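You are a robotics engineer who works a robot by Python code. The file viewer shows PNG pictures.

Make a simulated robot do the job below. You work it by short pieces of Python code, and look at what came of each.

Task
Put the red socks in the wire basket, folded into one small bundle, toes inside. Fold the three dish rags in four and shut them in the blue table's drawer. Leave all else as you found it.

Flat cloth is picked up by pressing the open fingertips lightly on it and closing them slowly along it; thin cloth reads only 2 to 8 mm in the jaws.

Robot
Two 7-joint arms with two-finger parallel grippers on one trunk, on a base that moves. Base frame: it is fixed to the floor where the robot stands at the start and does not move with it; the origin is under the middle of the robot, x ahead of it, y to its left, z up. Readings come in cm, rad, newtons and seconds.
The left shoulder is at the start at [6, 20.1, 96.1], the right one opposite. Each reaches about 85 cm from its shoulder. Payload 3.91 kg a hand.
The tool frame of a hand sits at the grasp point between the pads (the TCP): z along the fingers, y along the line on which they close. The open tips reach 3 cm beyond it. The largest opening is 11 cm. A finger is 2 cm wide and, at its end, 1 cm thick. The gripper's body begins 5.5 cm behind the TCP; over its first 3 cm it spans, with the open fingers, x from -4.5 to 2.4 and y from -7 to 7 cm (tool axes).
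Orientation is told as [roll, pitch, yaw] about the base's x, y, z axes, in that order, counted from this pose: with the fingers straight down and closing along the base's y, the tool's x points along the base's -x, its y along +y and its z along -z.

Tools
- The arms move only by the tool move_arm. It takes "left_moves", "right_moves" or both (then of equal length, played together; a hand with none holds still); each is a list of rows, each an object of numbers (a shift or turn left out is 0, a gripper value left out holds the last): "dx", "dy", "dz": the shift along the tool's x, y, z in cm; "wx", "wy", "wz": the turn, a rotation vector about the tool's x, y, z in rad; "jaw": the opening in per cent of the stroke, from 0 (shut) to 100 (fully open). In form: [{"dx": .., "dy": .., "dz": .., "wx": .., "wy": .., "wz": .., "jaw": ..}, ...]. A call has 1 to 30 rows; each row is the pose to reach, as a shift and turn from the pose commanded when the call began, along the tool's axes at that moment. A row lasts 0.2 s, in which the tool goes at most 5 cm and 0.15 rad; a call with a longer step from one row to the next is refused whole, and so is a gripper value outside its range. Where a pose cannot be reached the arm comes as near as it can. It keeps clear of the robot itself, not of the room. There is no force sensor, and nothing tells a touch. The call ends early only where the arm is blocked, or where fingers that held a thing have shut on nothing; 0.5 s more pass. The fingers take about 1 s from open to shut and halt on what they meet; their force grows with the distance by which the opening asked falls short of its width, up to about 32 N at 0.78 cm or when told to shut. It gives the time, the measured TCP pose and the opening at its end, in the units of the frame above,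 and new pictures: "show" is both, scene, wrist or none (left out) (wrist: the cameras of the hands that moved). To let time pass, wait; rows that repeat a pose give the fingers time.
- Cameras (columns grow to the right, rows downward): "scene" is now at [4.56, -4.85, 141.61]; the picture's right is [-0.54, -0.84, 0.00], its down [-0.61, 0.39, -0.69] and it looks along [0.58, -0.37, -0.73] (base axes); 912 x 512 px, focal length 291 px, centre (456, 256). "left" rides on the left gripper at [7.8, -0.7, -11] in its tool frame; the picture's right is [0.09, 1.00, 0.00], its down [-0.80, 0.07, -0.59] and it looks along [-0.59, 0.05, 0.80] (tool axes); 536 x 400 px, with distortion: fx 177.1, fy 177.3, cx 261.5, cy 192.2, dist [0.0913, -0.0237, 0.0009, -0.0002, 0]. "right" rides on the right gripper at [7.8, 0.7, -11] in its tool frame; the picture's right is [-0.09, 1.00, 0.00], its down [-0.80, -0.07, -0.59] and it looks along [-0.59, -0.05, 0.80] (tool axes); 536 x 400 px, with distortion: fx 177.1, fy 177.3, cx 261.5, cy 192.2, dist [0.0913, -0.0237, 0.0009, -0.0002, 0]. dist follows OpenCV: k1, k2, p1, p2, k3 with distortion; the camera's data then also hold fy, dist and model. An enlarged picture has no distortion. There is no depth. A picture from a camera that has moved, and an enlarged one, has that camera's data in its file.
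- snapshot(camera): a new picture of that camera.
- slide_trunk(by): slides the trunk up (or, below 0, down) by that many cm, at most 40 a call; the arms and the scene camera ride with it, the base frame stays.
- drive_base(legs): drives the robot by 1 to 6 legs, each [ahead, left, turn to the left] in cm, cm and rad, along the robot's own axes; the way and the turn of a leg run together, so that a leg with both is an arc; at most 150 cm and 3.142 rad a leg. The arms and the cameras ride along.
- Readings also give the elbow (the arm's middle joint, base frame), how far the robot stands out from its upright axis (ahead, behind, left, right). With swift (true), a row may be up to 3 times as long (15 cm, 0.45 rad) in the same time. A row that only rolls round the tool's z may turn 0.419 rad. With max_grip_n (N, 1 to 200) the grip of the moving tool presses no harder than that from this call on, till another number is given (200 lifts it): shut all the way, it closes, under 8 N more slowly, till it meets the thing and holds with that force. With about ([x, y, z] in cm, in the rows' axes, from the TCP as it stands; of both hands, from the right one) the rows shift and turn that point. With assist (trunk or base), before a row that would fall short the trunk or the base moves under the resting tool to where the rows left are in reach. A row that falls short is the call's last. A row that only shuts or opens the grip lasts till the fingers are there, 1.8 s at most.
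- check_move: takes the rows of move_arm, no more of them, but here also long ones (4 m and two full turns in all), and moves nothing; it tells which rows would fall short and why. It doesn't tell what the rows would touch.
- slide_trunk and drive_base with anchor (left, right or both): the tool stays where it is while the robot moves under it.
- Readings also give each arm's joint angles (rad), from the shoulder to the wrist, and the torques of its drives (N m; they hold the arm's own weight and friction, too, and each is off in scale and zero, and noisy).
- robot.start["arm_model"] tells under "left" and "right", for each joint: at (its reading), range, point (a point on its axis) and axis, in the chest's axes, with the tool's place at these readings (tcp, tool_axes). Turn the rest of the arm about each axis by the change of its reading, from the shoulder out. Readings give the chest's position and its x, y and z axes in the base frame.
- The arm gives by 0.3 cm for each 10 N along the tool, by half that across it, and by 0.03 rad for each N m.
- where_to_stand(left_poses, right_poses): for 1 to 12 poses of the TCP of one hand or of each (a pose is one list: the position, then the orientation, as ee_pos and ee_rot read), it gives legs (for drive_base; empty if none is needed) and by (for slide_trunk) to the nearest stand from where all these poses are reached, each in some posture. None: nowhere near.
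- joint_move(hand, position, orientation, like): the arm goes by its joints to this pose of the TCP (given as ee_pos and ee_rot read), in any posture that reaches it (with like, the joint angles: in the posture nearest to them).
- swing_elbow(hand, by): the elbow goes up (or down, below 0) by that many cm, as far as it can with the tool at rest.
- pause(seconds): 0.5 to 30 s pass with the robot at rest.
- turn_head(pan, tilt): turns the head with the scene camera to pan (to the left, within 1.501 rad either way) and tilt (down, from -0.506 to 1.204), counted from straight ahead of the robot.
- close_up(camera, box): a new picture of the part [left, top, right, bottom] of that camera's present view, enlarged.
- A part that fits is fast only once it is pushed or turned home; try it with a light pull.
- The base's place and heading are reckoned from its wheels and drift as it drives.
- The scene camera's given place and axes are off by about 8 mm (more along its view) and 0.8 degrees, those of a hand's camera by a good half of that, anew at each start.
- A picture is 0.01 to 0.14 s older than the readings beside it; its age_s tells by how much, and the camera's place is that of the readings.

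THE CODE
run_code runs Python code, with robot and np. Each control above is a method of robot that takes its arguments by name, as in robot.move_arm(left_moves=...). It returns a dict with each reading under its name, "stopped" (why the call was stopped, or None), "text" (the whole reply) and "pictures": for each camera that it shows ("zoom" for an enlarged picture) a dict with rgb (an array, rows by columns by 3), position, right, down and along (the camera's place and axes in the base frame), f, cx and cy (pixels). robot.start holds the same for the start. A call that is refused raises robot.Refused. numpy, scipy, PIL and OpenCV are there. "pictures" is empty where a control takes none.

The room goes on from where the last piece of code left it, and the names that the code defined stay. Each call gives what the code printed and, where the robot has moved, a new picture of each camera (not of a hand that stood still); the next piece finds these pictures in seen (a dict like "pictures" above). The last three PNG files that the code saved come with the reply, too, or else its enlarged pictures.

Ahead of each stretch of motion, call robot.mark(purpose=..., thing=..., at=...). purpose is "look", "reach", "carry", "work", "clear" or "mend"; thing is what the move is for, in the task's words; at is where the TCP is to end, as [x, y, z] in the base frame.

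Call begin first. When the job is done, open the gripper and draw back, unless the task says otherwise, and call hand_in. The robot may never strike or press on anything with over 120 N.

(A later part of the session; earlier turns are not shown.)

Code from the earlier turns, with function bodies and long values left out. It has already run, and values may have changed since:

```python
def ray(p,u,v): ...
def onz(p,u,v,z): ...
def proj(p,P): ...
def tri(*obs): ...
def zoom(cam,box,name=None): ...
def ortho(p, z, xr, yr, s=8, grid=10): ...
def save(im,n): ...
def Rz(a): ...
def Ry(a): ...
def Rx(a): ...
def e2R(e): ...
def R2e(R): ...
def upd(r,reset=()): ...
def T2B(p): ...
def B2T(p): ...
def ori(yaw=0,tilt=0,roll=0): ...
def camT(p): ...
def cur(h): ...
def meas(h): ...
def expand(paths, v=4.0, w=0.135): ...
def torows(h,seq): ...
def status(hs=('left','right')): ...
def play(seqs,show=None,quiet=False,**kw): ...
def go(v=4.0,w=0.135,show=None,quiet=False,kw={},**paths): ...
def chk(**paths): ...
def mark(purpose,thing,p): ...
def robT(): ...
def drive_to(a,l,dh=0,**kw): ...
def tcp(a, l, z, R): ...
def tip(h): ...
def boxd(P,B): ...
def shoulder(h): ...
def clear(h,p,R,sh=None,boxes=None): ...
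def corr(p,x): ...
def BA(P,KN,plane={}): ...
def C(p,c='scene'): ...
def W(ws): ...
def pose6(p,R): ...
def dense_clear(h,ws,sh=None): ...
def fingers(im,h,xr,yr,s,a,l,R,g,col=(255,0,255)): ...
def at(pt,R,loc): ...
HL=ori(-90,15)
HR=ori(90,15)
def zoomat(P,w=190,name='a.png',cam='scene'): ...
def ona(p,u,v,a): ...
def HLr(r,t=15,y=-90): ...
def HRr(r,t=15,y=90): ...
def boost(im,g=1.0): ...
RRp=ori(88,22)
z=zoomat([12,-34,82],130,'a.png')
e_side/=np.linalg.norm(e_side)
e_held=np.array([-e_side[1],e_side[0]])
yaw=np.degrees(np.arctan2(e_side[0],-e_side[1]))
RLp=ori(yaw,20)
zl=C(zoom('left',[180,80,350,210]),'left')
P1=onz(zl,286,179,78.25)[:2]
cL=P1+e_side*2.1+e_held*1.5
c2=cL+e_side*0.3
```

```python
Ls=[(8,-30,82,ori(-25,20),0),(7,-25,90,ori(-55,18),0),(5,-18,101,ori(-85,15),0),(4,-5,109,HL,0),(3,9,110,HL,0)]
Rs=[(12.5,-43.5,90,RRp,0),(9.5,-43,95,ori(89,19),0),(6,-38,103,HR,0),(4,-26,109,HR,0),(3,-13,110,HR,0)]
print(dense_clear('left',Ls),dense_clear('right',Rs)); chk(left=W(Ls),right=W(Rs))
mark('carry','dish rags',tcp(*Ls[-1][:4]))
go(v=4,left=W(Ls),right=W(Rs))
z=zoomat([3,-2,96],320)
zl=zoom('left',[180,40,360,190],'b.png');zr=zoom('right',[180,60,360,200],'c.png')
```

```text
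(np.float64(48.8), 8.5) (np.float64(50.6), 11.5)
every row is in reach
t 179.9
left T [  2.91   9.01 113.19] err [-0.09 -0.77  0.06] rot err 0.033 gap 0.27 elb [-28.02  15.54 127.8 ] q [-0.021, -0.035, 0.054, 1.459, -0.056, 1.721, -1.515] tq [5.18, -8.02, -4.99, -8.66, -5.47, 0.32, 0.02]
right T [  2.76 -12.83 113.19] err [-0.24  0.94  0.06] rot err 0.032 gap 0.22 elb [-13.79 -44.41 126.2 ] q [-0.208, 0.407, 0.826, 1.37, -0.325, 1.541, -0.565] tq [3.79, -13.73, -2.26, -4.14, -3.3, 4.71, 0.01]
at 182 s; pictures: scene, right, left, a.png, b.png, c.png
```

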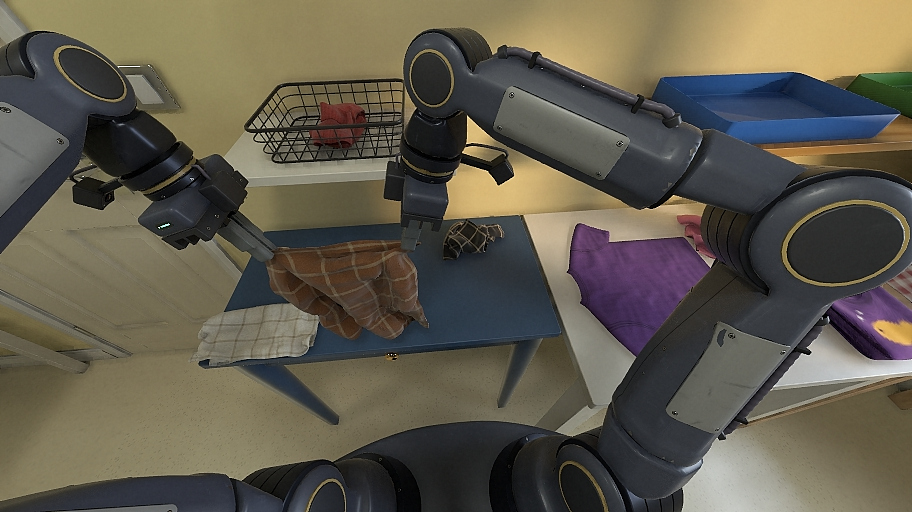

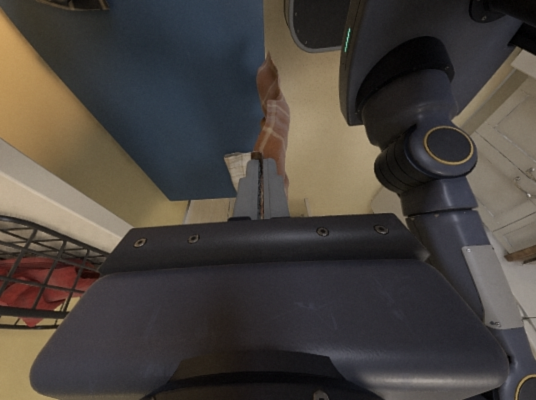

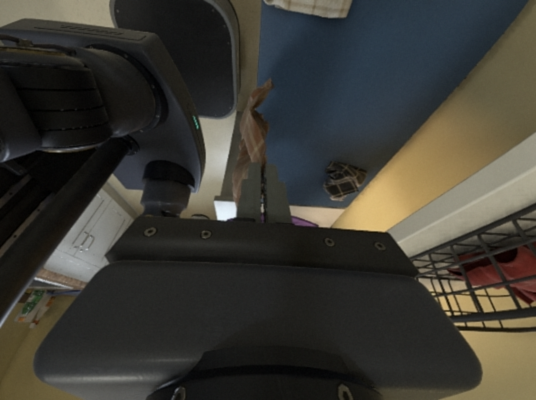

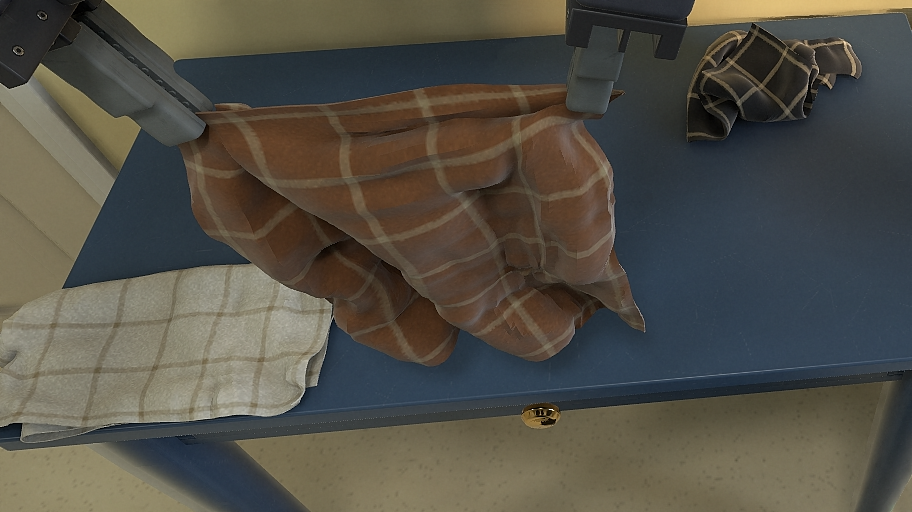

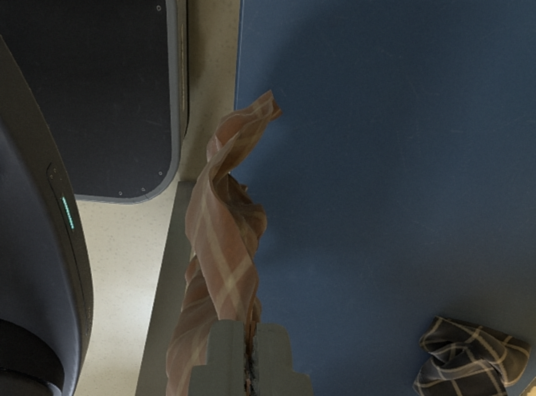

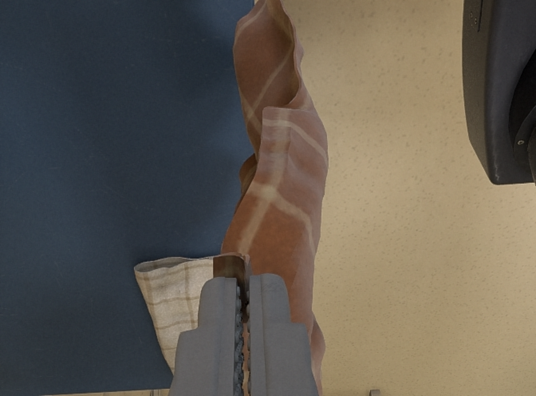

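```python
Ls=[(2.5,7.8,110,HL,0,1),(-1,7.9,108.5,HL,0),(-5,7.9,104,HL,0)]
Rs=[(2.5,-11.6,110,HR,0,1),(-1,-11.4,108.5,HR,0),(-5,-11.4,104,HR,0)]
mark('work','dish rags',tcp(24,7.9,82,HL))
go(v=3,left=W(Ls),right=W(Rs))
z=zoomat([-5,-2,93],300)
zl=zoom('left',[180,40,360,190],'b.png');zr=zoom('right',[180,40,360,190],'c.png')
```

```text
t 184.0
left T [ -5.11   8.69 107.24] err [-0.11  0.02  0.11] rot err 0.005 gap 0.27 elb [-36.4   15.18 126.5 ] q [-0.017, -0.288, 0.023, 1.852, -0.079, 1.578, -1.532] tq [0.74, -1.51, 0.9, -6.45, -0.47, -0.21, -0.03]
right T [ -5.06 -12.07 107.13] err [-0.06  0.11 -0.  ] rot err 0.003 gap 0.22 elb [-18.16 -45.88 127.3 ] q [-0.209, 0.267, 0.852, 1.73, -0.25, 1.316, -0.449] tq [-1.75, -7.39, 2.03, -6.02, -0.28, 0.49, -0.05]
at 186 s; pictures: scene, right, left, a.png, b.png, c.png
```

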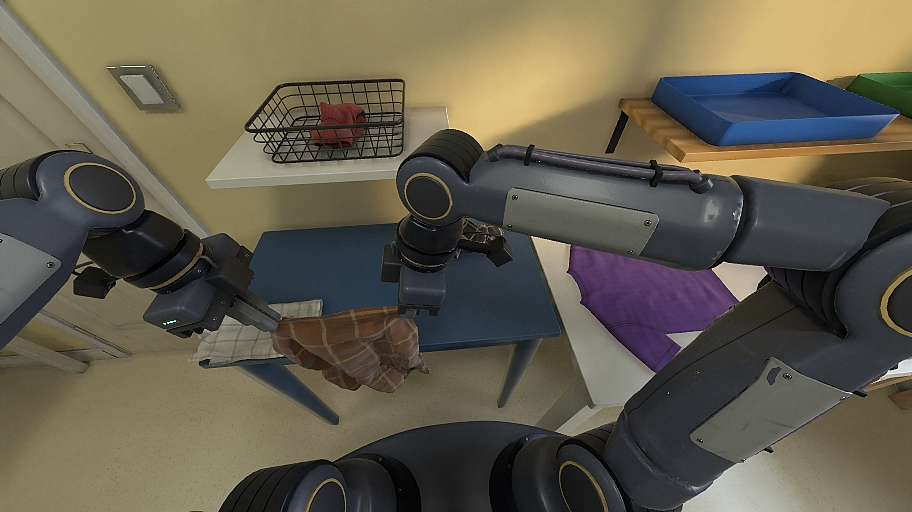

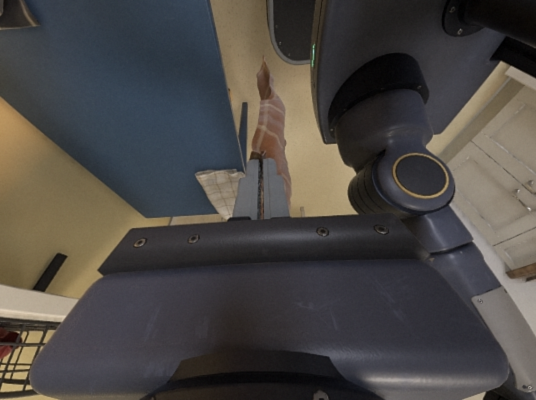

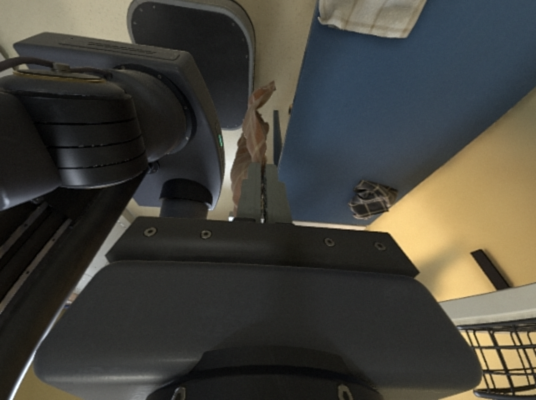

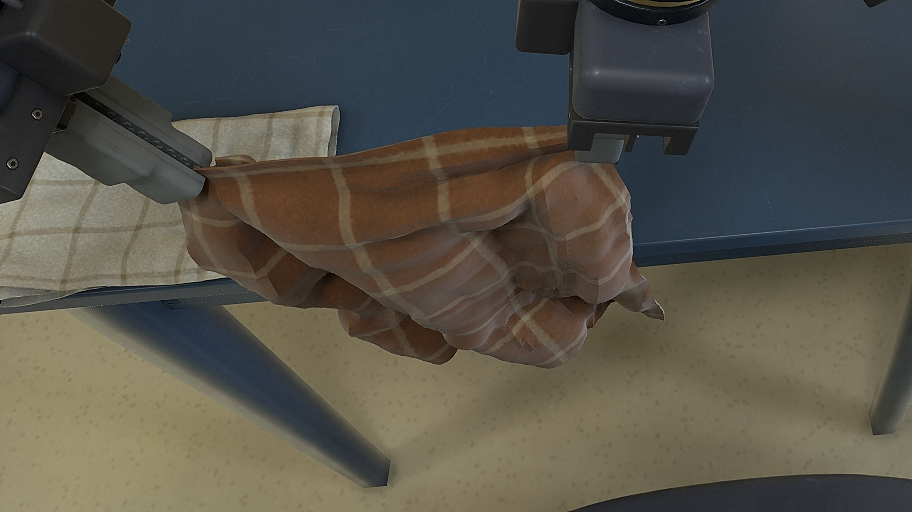

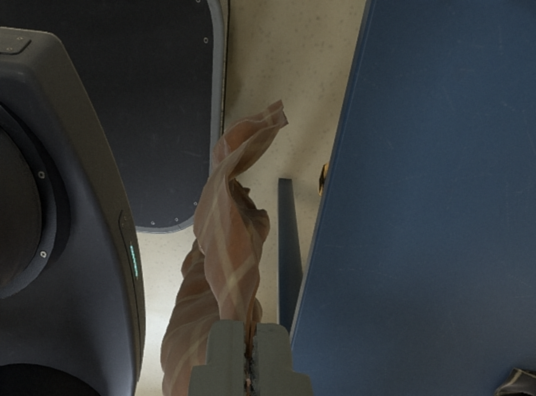

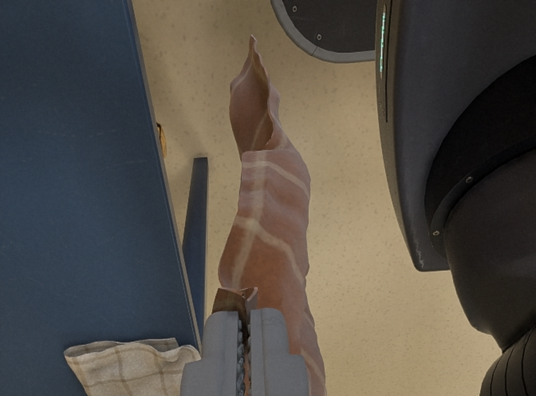

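```python
pth=[(-4.5,97,0),(-3,88,0),(0.5,82.5,5),(8,81.5,15),(15,81.5,26),(22,81.5,30)]
Ls=[(a,7.9,z,HLr(r),0) for a,z,r in pth]; Rs=[(a,-11.4,z,HRr(r),0) for a,z,r in pth]
print(dense_clear('left',Ls),dense_clear('right',Rs)); chk(left=W(Ls),right=W(Rs))
assert min(dense_clear('left',Ls)[1],dense_clear('right',Rs)[1])>0.5
go(v=2.8,left=W(Ls),right=W(Rs))
z=zoomat([11,-2,78],210)
save(ortho(z,78.3,(-4,30),(-20,16),18,5),'b.png')
```

```text
(np.float64(38.7), 6.6) (np.float64(42.5), 6.6)
every row is in reach
t 191.0
left T [20.43  8.57 84.32] err [-0.07 -0.01  0.08] rot err 0.010 gap 0.27 elb [-11.85  16.62 123.6 ] q [0.166, 0.464, -0.024, 1.876, 0.119, 0.276, -1.89] tq [-2.15, -12.28, 1.29, -4.86, 0.07, -0.89, 0.02]
right T [ 20.47 -11.93  84.28] err [-0.03  0.15  0.04] rot err 0.011 gap 0.19 elb [ -4.39 -36.13 121.3 ] q [-0.379, 0.798, 0.171, 1.728, -1.201, 0.443, -0.056] tq [-4.04, -15.95, 1.52, -4.38, -0.54, 0.24, 0.03]
at 192 s; pictures: scene, right, left, a.png, b.png
```

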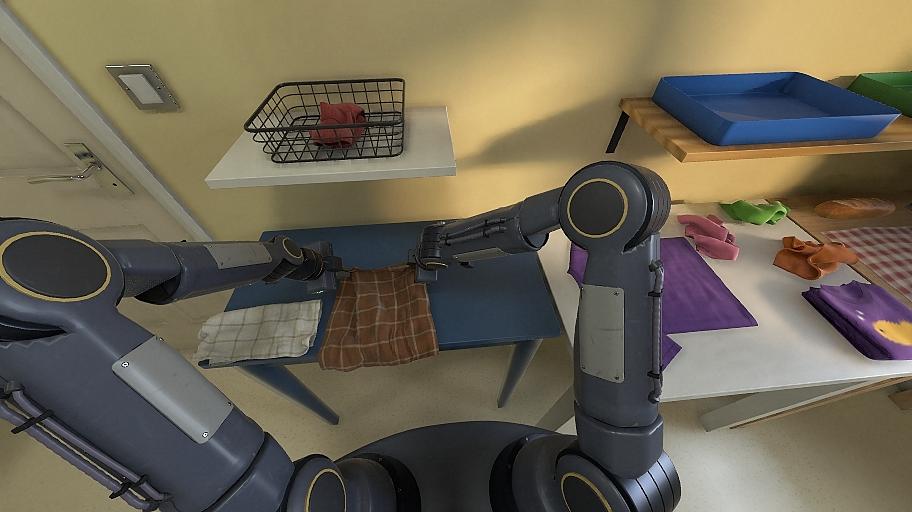

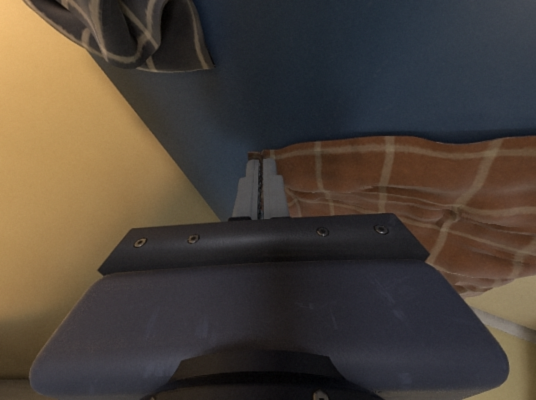

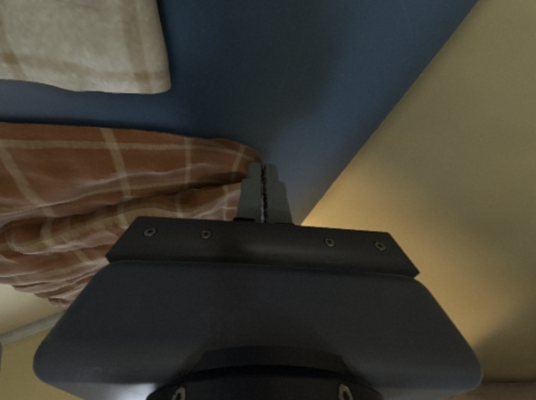

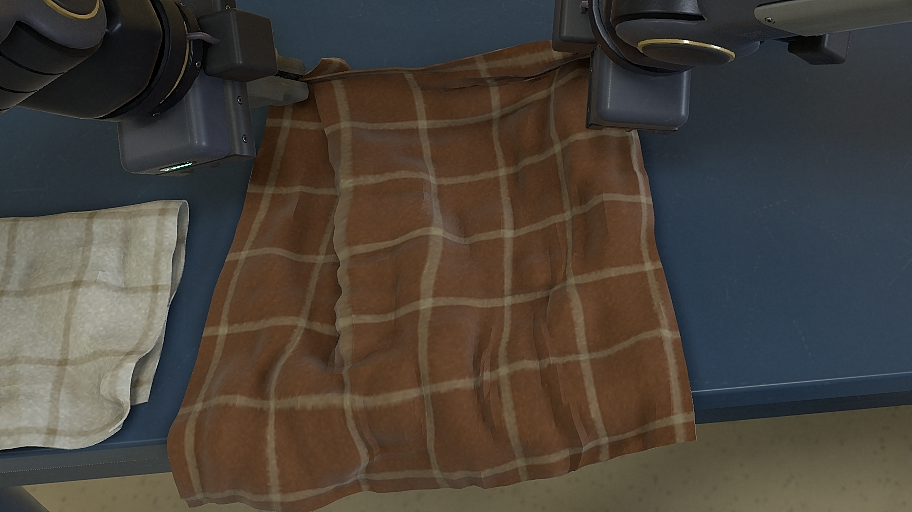

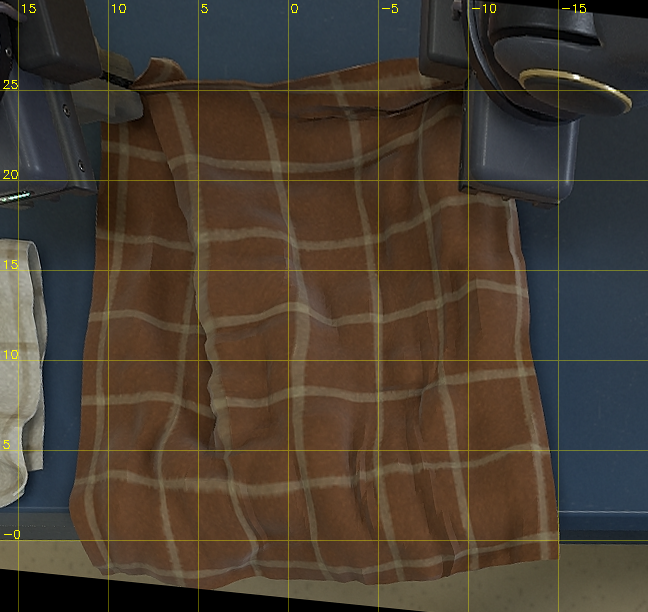

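```python
Ls=[(26,7.9,81,HLr(30),0),(29,7.9,79.5,HLr(28),0)]; Rs=[(26,-11.4,81,HRr(30),0),(29,-11.4,79.8,HRr(32),0)]
print(dense_clear('left',Ls),dense_clear('right',Rs)); assert min(dense_clear('left',Ls)[1],dense_clear('right',Rs)[1])>0.5
go(v=2.5,left=W(Ls),right=W(Rs))
zoom('left',[170,90,360,230],'c.png')
mark('mend','dish rags',tcp(28,9.5,78,HLr(0,30)))
Ls=[(29,8.2,79.6,HLr(22,20),30,3),(28.5,10.5,82,HLr(20,28),32,2)]
print(dense_clear('left',Ls)); assert dense_clear('left',Ls)[1]>0.5
go(v=2.5,left=W(Ls))
zl=C(zoom('left',[150,70,380,230],'b.png'),'left')
z=zoomat([18,-2,78],200)
```

```text
(np.float64(45.9), 3.0) (np.float64(47.8), 4.3)
t 193.1
left T [27.58  8.59 82.32] err [-0.01  0.    0.03] rot err 0.004 gap 0.27 elb [ -6.06  15.45 120.  ] q [0.129, 0.667, -0.054, 1.583, 0.091, 0.396, -1.834] tq [-3.57, -15.79, 0.59, -5.39, -0.11, -0.99, 0.03]
right T [ 27.32 -11.91  82.48] err [-0.09  0.15 -0.01] rot err 0.011 gap 0.19 elb [ -0.71 -35.57 117.4 ] q [-0.302, 0.944, 0.195, 1.496, -1.155, 0.457, -0.216] tq [-4.58, -18.5, 1.69, -4.8, -0.61, 0.24, 0.03]
(np.float64(50.5), 0.6)
t 195.6
left T [27.55 11.8  84.92] err [ 0.07 -0.02  0.01] rot err 0.005 gap 3.56 elb [ -6.58  19.77 118.  ] q [0.351, 0.691, 0.103, 1.37, 0.225, 0.789, -1.965] tq [-5.82, -15.84, 2.84, -5.4, 0.38, -0.23, 0.06]
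at 196 s; pictures: scene, right, left, c.png, b.png, a.png
```

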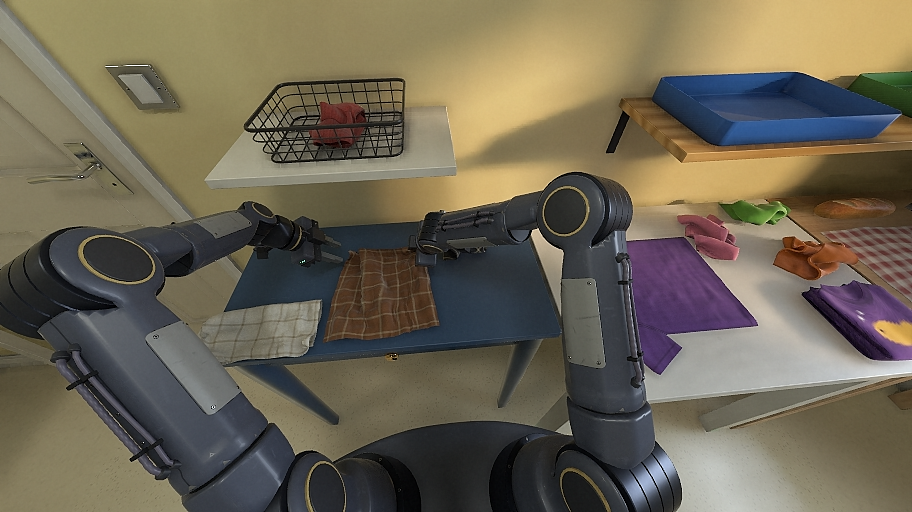

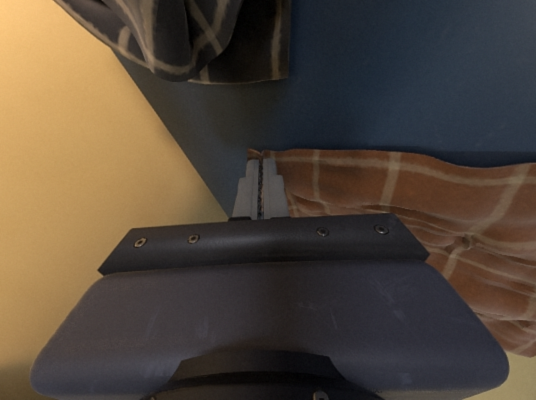

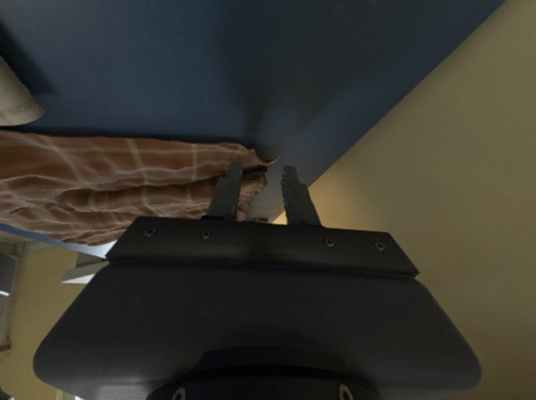

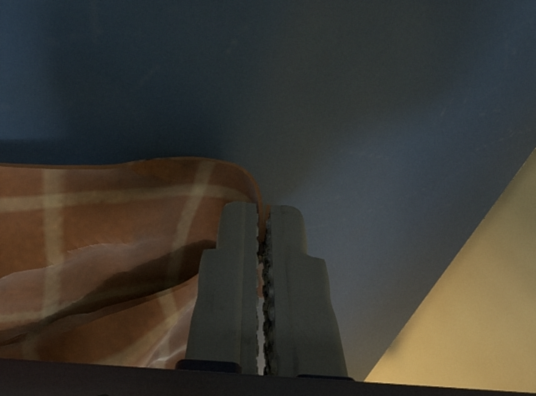

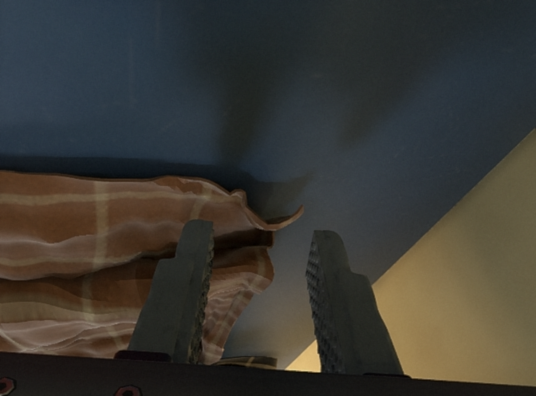

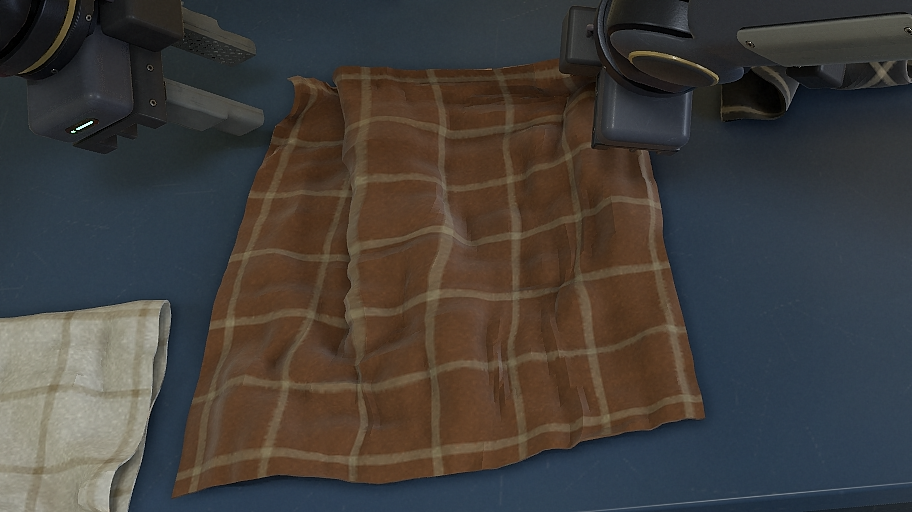

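```python
z=zoomat([29,6,78],70,'a.png')
print('corner',tri((z,*proj(z,tri((C(seen['scene']),350.5,250.5),(zl,303,207))[0])[0]),(zl,303,207)))
save(np.hstack([ortho(z,78.6,(20,35),(0,14),32,2),ortho(zl,78.6,(20,35),(0,14),32,2)]),'b.png')
```

```text
corner (array([31.82,  8.66, 79.56]), [0.06, 0.06])
at 196 s; pictures: a.png, b.png
```

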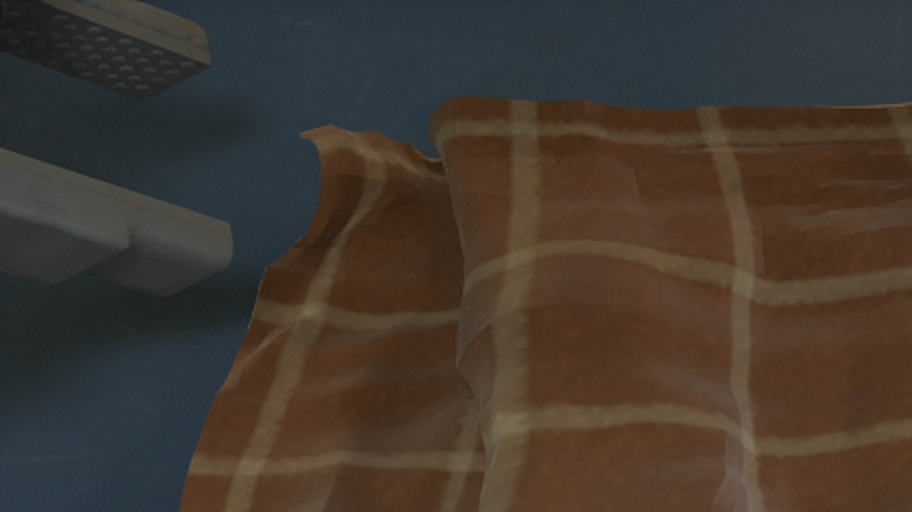

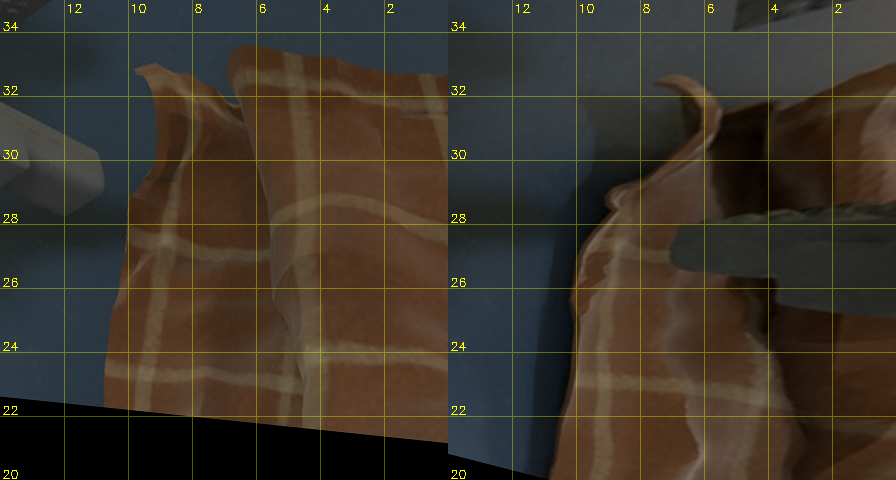

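```python
Rg=ori(-78,33,0); c=np.array([31.0,8.1])
Ls=[(30.3,8.9,81,ori(-80,33,6),34),(*c,79.6,Rg,34),(*c,77.92,Rg,34,2)]
print([clear('left',tcp(*w[:4]),w[3]) for w in Ls]); chk(left=W(Ls))
assert dense_clear('left',Ls)[1]>0.3
go(v=2,left=W(Ls))
zoom('left',[190,100,340,210],'a.png')
go(v=2,left=W([(30.7,8.05,77.95,Rg,0,6),(30.7,8.05,78.0,Rg,0,2)]))
zoom('left',[190,100,340,210],'b.png');
z=zoomat([29,6,78],70,'c.png')
```

```text
[(np.float64(55.4), -0.5), (np.float64(57.7), 0.0), (np.float64(57.6), 1.2)]
every row is in reach
Traceback (most recent call last):
  File "code70", line 5, in <module>
    assert dense_clear('left',Ls)[1]>0.3
           ^^^^^^^^^^^^^^^^^^^^^^^^^^^^^
AssertionError
at 196 s; pictures: scene
```

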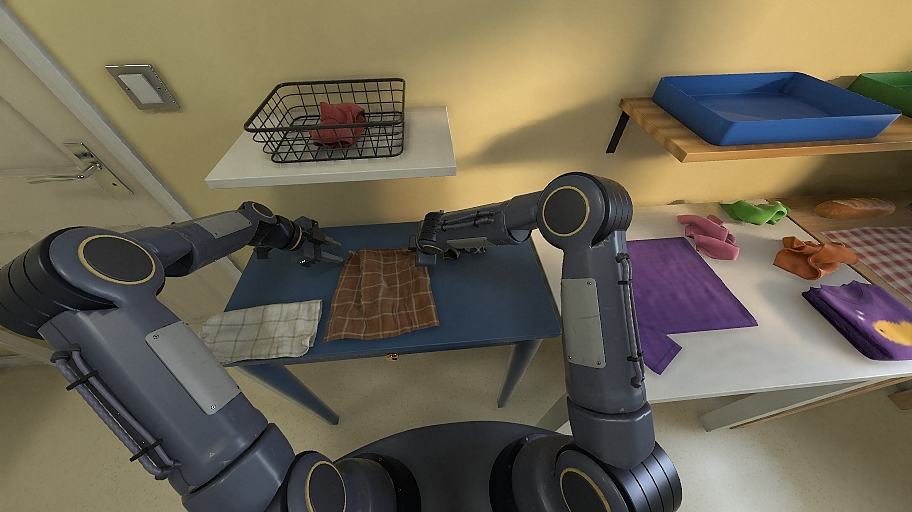

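```python
Rg=ori(-70,39,0); c=np.array([31.1,8.1])
Ls=[(29.8,9.3,81.1,ori(-75,38,10),34),(*c,79.6,Rg,34),(*c,77.92,Rg,34,2)]
print([clear('left',tcp(*w[:4]),w[3]) for w in Ls]); chk(left=W(Ls))
assert dense_clear('left',Ls)[1]>0.3
go(v=2,left=W(Ls))
zoom('left',[190,100,340,210],'a.png')
go(v=2,left=W([(30.8,8.0,77.95,Rg,0,6),(30.8,8.0,78.0,Rg,0,2)]))
zoom('left',[190,100,340,210],'b.png');
z=zoomat([29,6,78],70,'c.png')
```

```text
[(np.float64(52.3), 1.3), (np.float64(55.8), 1.2), (np.float64(55.8), 2.2)]
every row is in reach
t 197.3
left T [30.5   9.77 81.1 ] err [ 0.04 -0.11  0.28] rot err 0.005 gap 3.56 elb [ -1.48  19.26 112.2 ] q [0.339, 0.922, 0.066, 1.089, 0.349, 1.028, -1.728] tq [-5.26, -15.83, 1.41, -4.31, -0.05, -0.19, -0.01]
t 200.3
left T [30.3  9.7 81.1] err [ 0.14 -0.07  0.2 ] rot err 0.004 gap 0.22 elb [ -1.58  19.24 112.3 ] q [0.339, 0.915, 0.068, 1.1, 0.349, 1.023, -1.731] tq [-5.07, -15.87, 1.8, -4.23, 0.12, -0.2, 0.04]
at 200 s; pictures: scene, left, a.png, b.png, c.png
```

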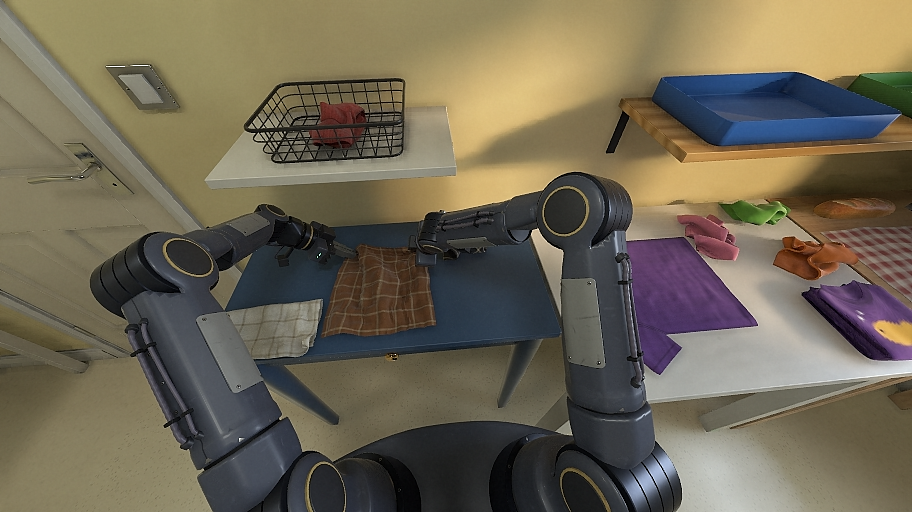

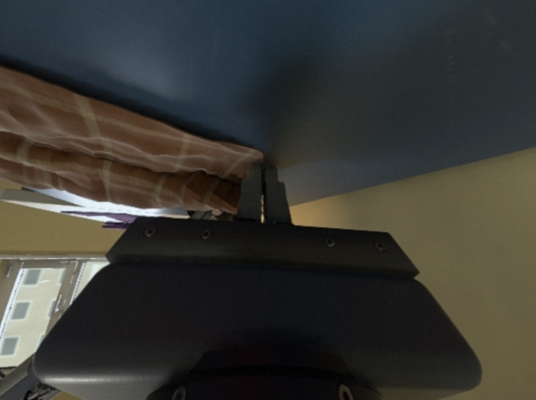

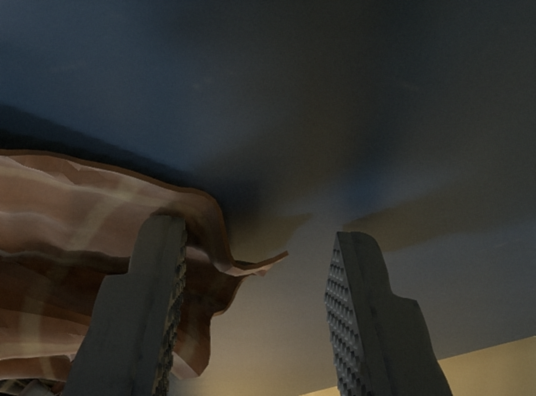

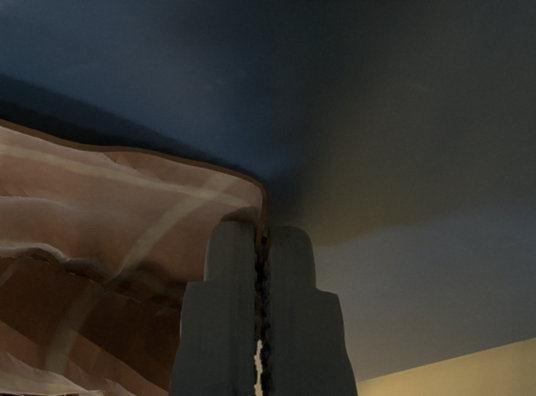

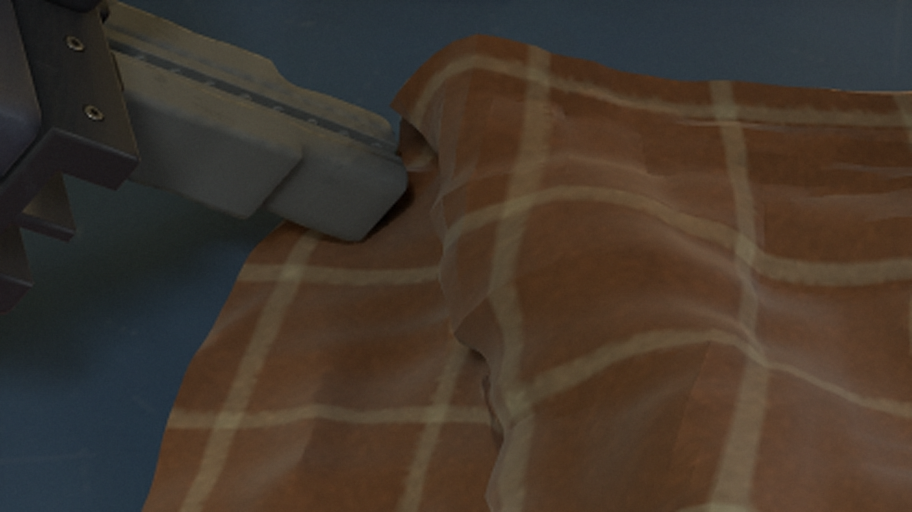

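```python
Ls=[(31,8.8,79.3,ori(-74,35,8),0),(31,10.3,80,ori(-85,22,28),0)]; Rs=[(29.3,-12,80,HRr(32),0),(30,-13.1,80.2,HRr(32),0)]
print(dense_clear('left',Ls),dense_clear('right',Rs)); assert min(dense_clear('left',Ls)[1],dense_clear('right',Rs)[1])>0.5
mark('work','dish rags',tcp(*Ls[-1][:4]))
go(v=2,left=W(Ls),right=W(Rs))
z=zoomat([18,-2,78],200)
save(ortho(z,78.3,(0,36),(-20,16),18,5),'b.png')
```

```text
(np.float64(53.7), 1.2) (np.float64(48.0), 3.5)
t 202.3
left T [29.53 11.11 82.91] err [ 0.02 -0.05  0.12] rot err 0.005 gap 0.19 elb [ -5.88  17.89 118.5 ] q [0.257, 0.696, 0.03, 1.484, 0.211, 0.463, -1.883] tq [-5.19, -15.51, 2.42, -5.23, 0.25, -0.48, 0.02]
right T [ 28.3  -13.85  82.8 ] err [-0.11 -0.1  -0.09] rot err 0.004 gap 0.19 elb [ -0.67 -36.9  117.4 ] q [-0.257, 0.929, 0.208, 1.492, -1.141, 0.454, -0.272] tq [-5.26, -17.67, 3.29, -4.93, -0.38, -0.36, -0.06]
at 202 s; pictures: scene, right, left, a.png, b.png
```

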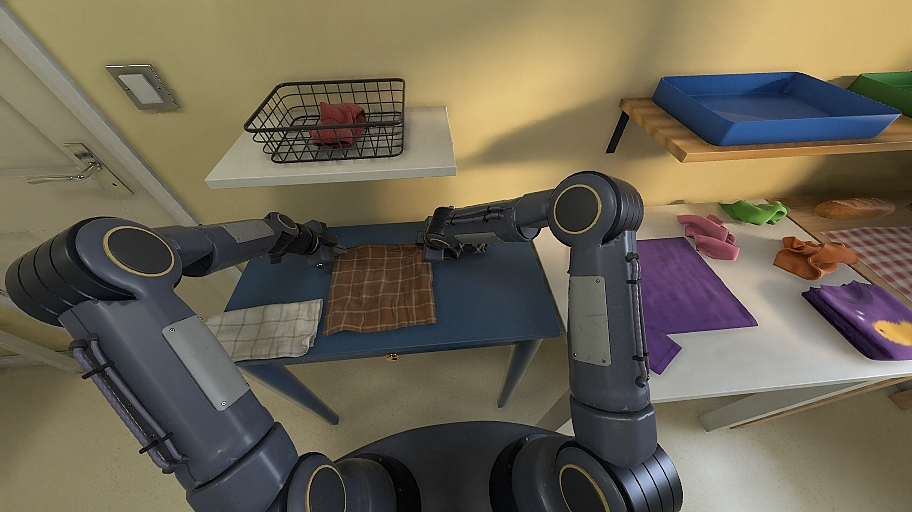

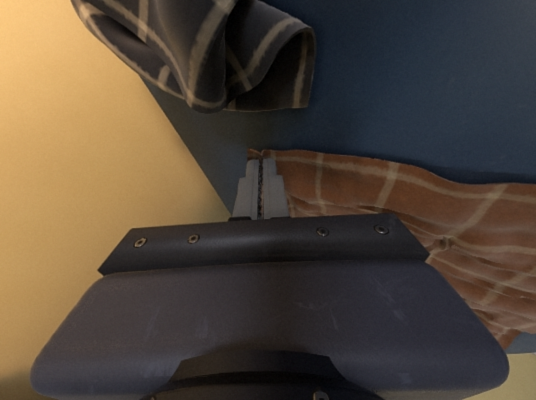

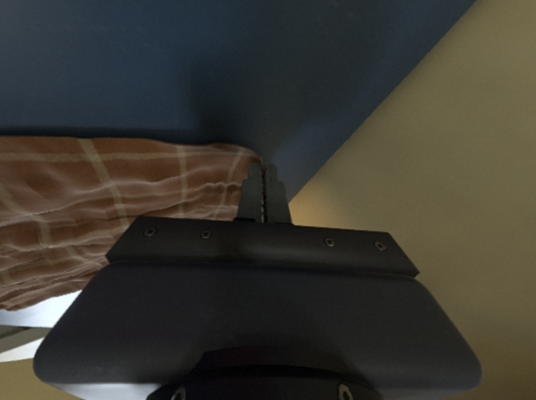

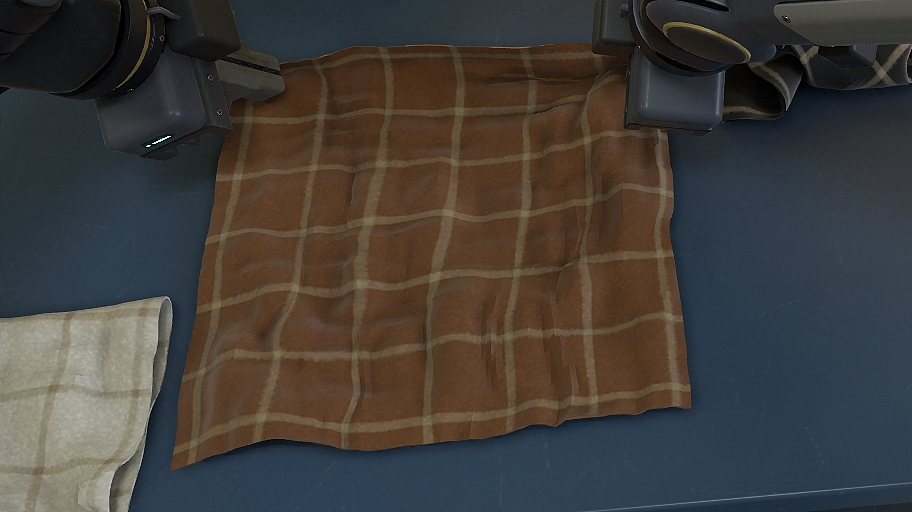

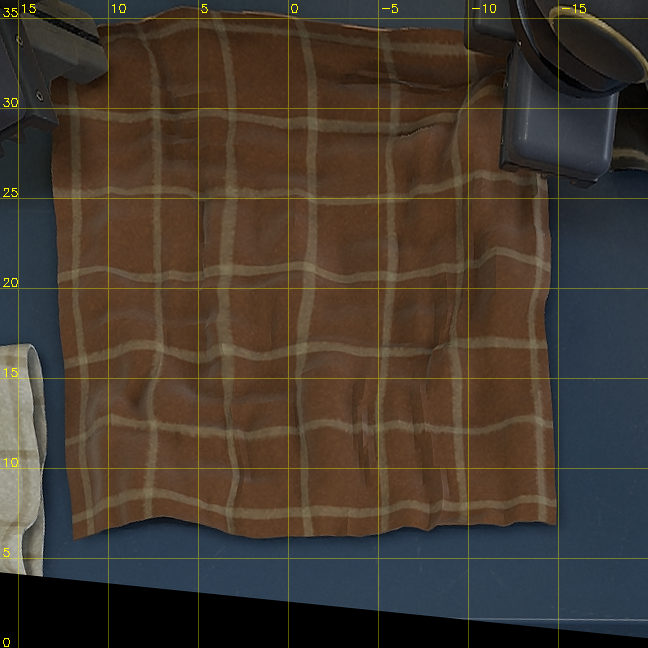

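```python
pth=[(28,83.2,0.1),(24,86.5,.3),(19,88,.55),(14.5,86.8,.8),(11.2,83.5,.95),(9.7,79.7,1)]
Ls=[(a-0.4*s,10.3-0.4*s,z,ori(-90,18,33),0) for a,z,s in pth]; Rs=[(a+0.5*s-(1-s),-13.1,z,HRr(33),0) for a,z,s in pth]
print(dense_clear('left',Ls),dense_clear('right',Rs)); chk(left=W(Ls),right=W(Rs))
assert min(dense_clear('left',Ls)[1],dense_clear('right',Rs)[1])>0.5
mark('work','dish rags',tcp(*Ls[-1][:4]))
go(v=2.6,left=W(Ls),right=W(Rs))
z=zoomat([13,-1.5,78],190)
save(ortho(z,78.6,(0,26),(-20,16),20,5),'b.png')
save(np.hstack([zoom('left',[180,90,360,220])['rgb'],zoom('right',[170,100,350,230])['rgb']]),'c.png')
```

```text
(np.float64(46.7), 2.7) (np.float64(47.1), 3.1)
every row is in reach
t 206.0
left T [ 7.71 10.61 82.41] err [ 0.04 -0.07  0.04] rot err 0.006 gap 0.19 elb [-21.1   22.24 123.9 ] q [0.932, 0.286, 0.572, 2.309, 0.742, 0.066, -2.73] tq [-2.36, -10.03, 2.28, -2.99, -0.02, -0.08, -0.03]
right T [  8.55 -13.82  82.33] err [-0.01 -0.07 -0.03] rot err 0.002 gap 0.19 elb [ -9.24 -34.62 124.8 ] q [-0.578, 0.674, 0.075, 2.176, -1.899, 0.463, 0.862] tq [-3.26, -11.05, 2.06, -3.62, -0.54, 0.37, 0.0]
at 206 s; pictures: scene, right, left, a.png, b.png, c.png
```

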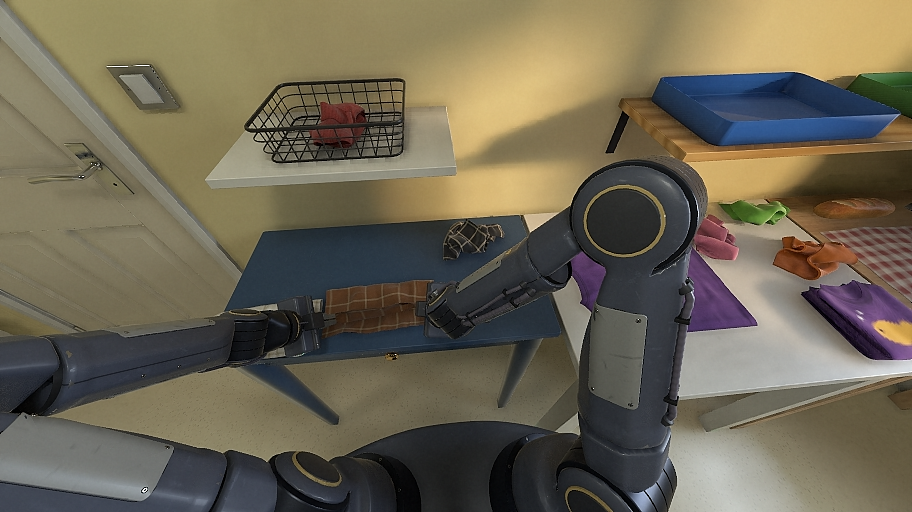

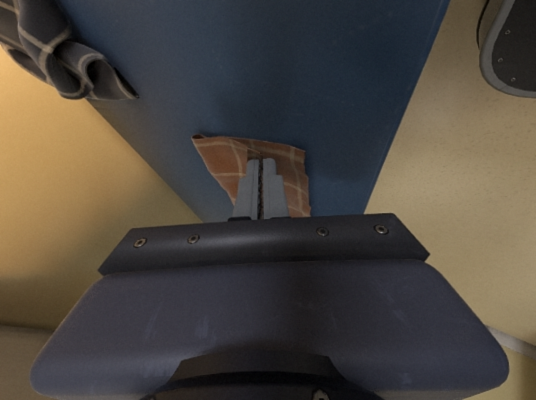

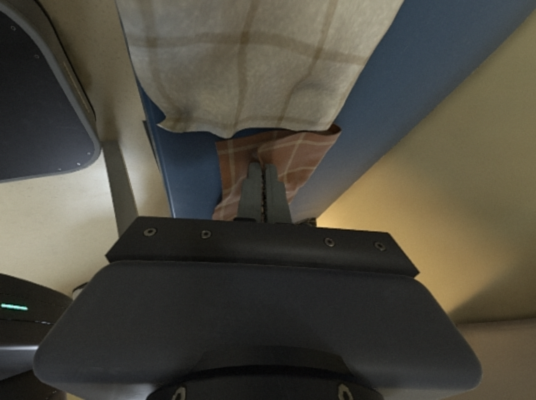

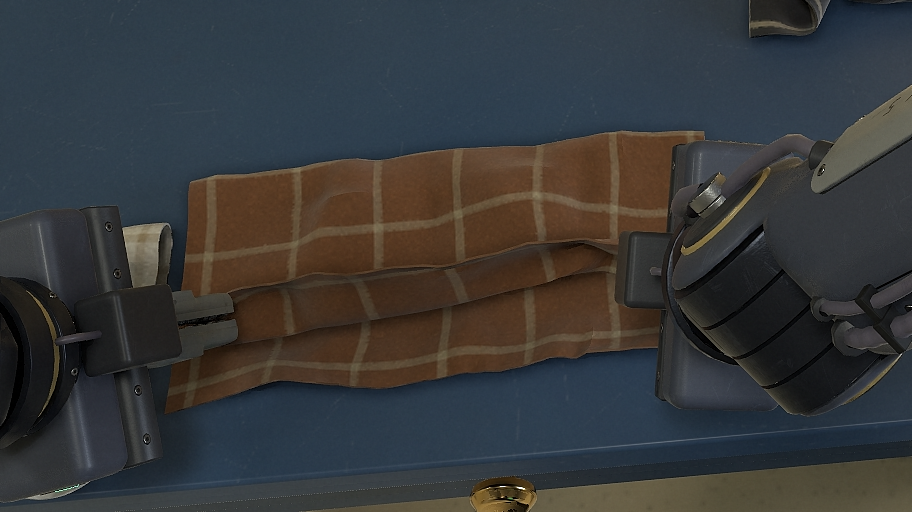

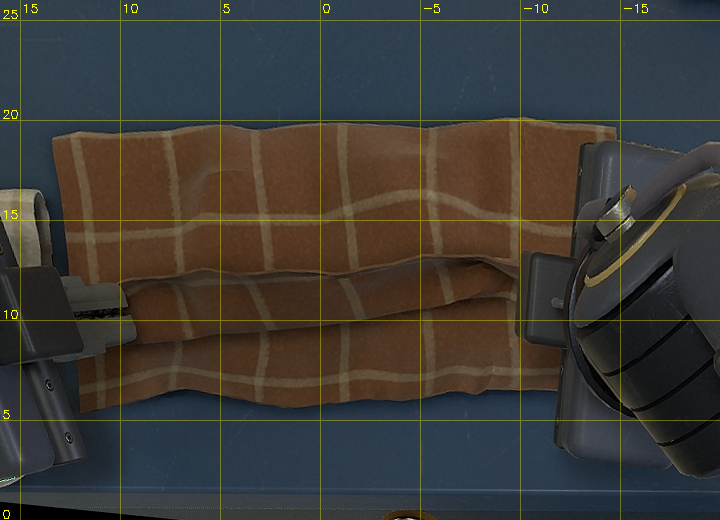

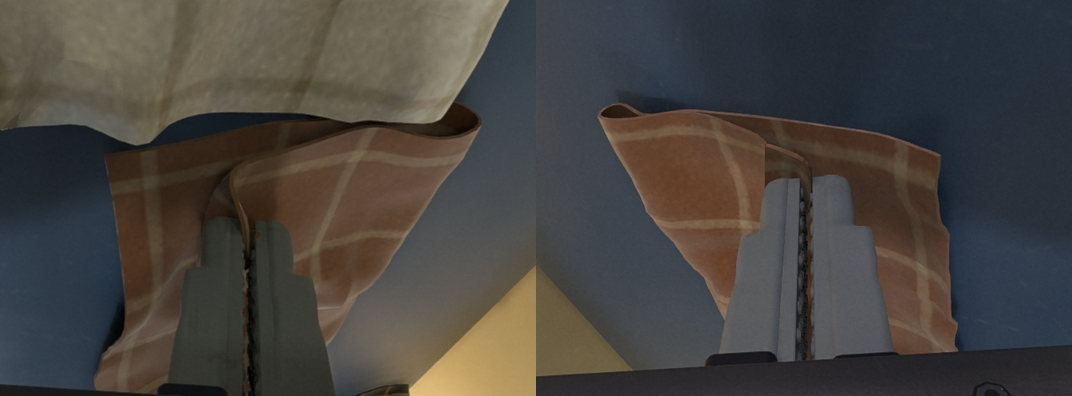

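```python
Ls=[(8.7,9.9,79.8,ori(-90,16,22),26,3),(5.8,9.9,79.5,HLr(12),28,2),(2.8,9.9,79.8,HLr(6),28,2),(1,10,85,HLr(3),28)]
Rs=[(9.5,-13.1,79.8,HRr(22),26,3),(6.3,-13.1,79.5,HRr(12),28,2),(3.4,-13.1,79.8,HRr(6),28,2),(2,-17,85,HRr(3),28)]
mark('clear','dish rags',tcp(*Ls[-1][:4]))
go(v=2.6,left=W(Ls),right=W(Rs))
z=zoomat([13,-1.5,78],190)
save(ortho(z,78.6,(0,26),(-20,16),20,5),'b.png')
zd=zoomat([34,-27,79],88,'c.png'); save(boost(zd['rgb'],.7),'c.png')
```

```text
t 208.6
left T [ 0.86 10.74 88.18] err [ 0.02 -0.04  0.05] rot err 0.004 gap 3.21 elb [-24.57  15.42 127.7 ] q [0.0, 0.068, -0.281, 2.131, -0.066, 0.871, -1.808] tq [-1.49, -6.12, 1.37, -4.34, 0.25, -0.22, -0.04]
right T [  1.83 -17.91  88.11] err [-0.02 -0.13 -0.02] rot err 0.005 gap 3.0 elb [-11.77 -46.57 124.5 ] q [-0.016, 0.464, 0.635, 2.087, -0.555, 0.761, -0.546] tq [-3.83, -10.14, 3.18, -4.2, -0.17, -0.22, 0.03]
at 209 s; pictures: scene, right, left, a.png, b.png, c.png
```

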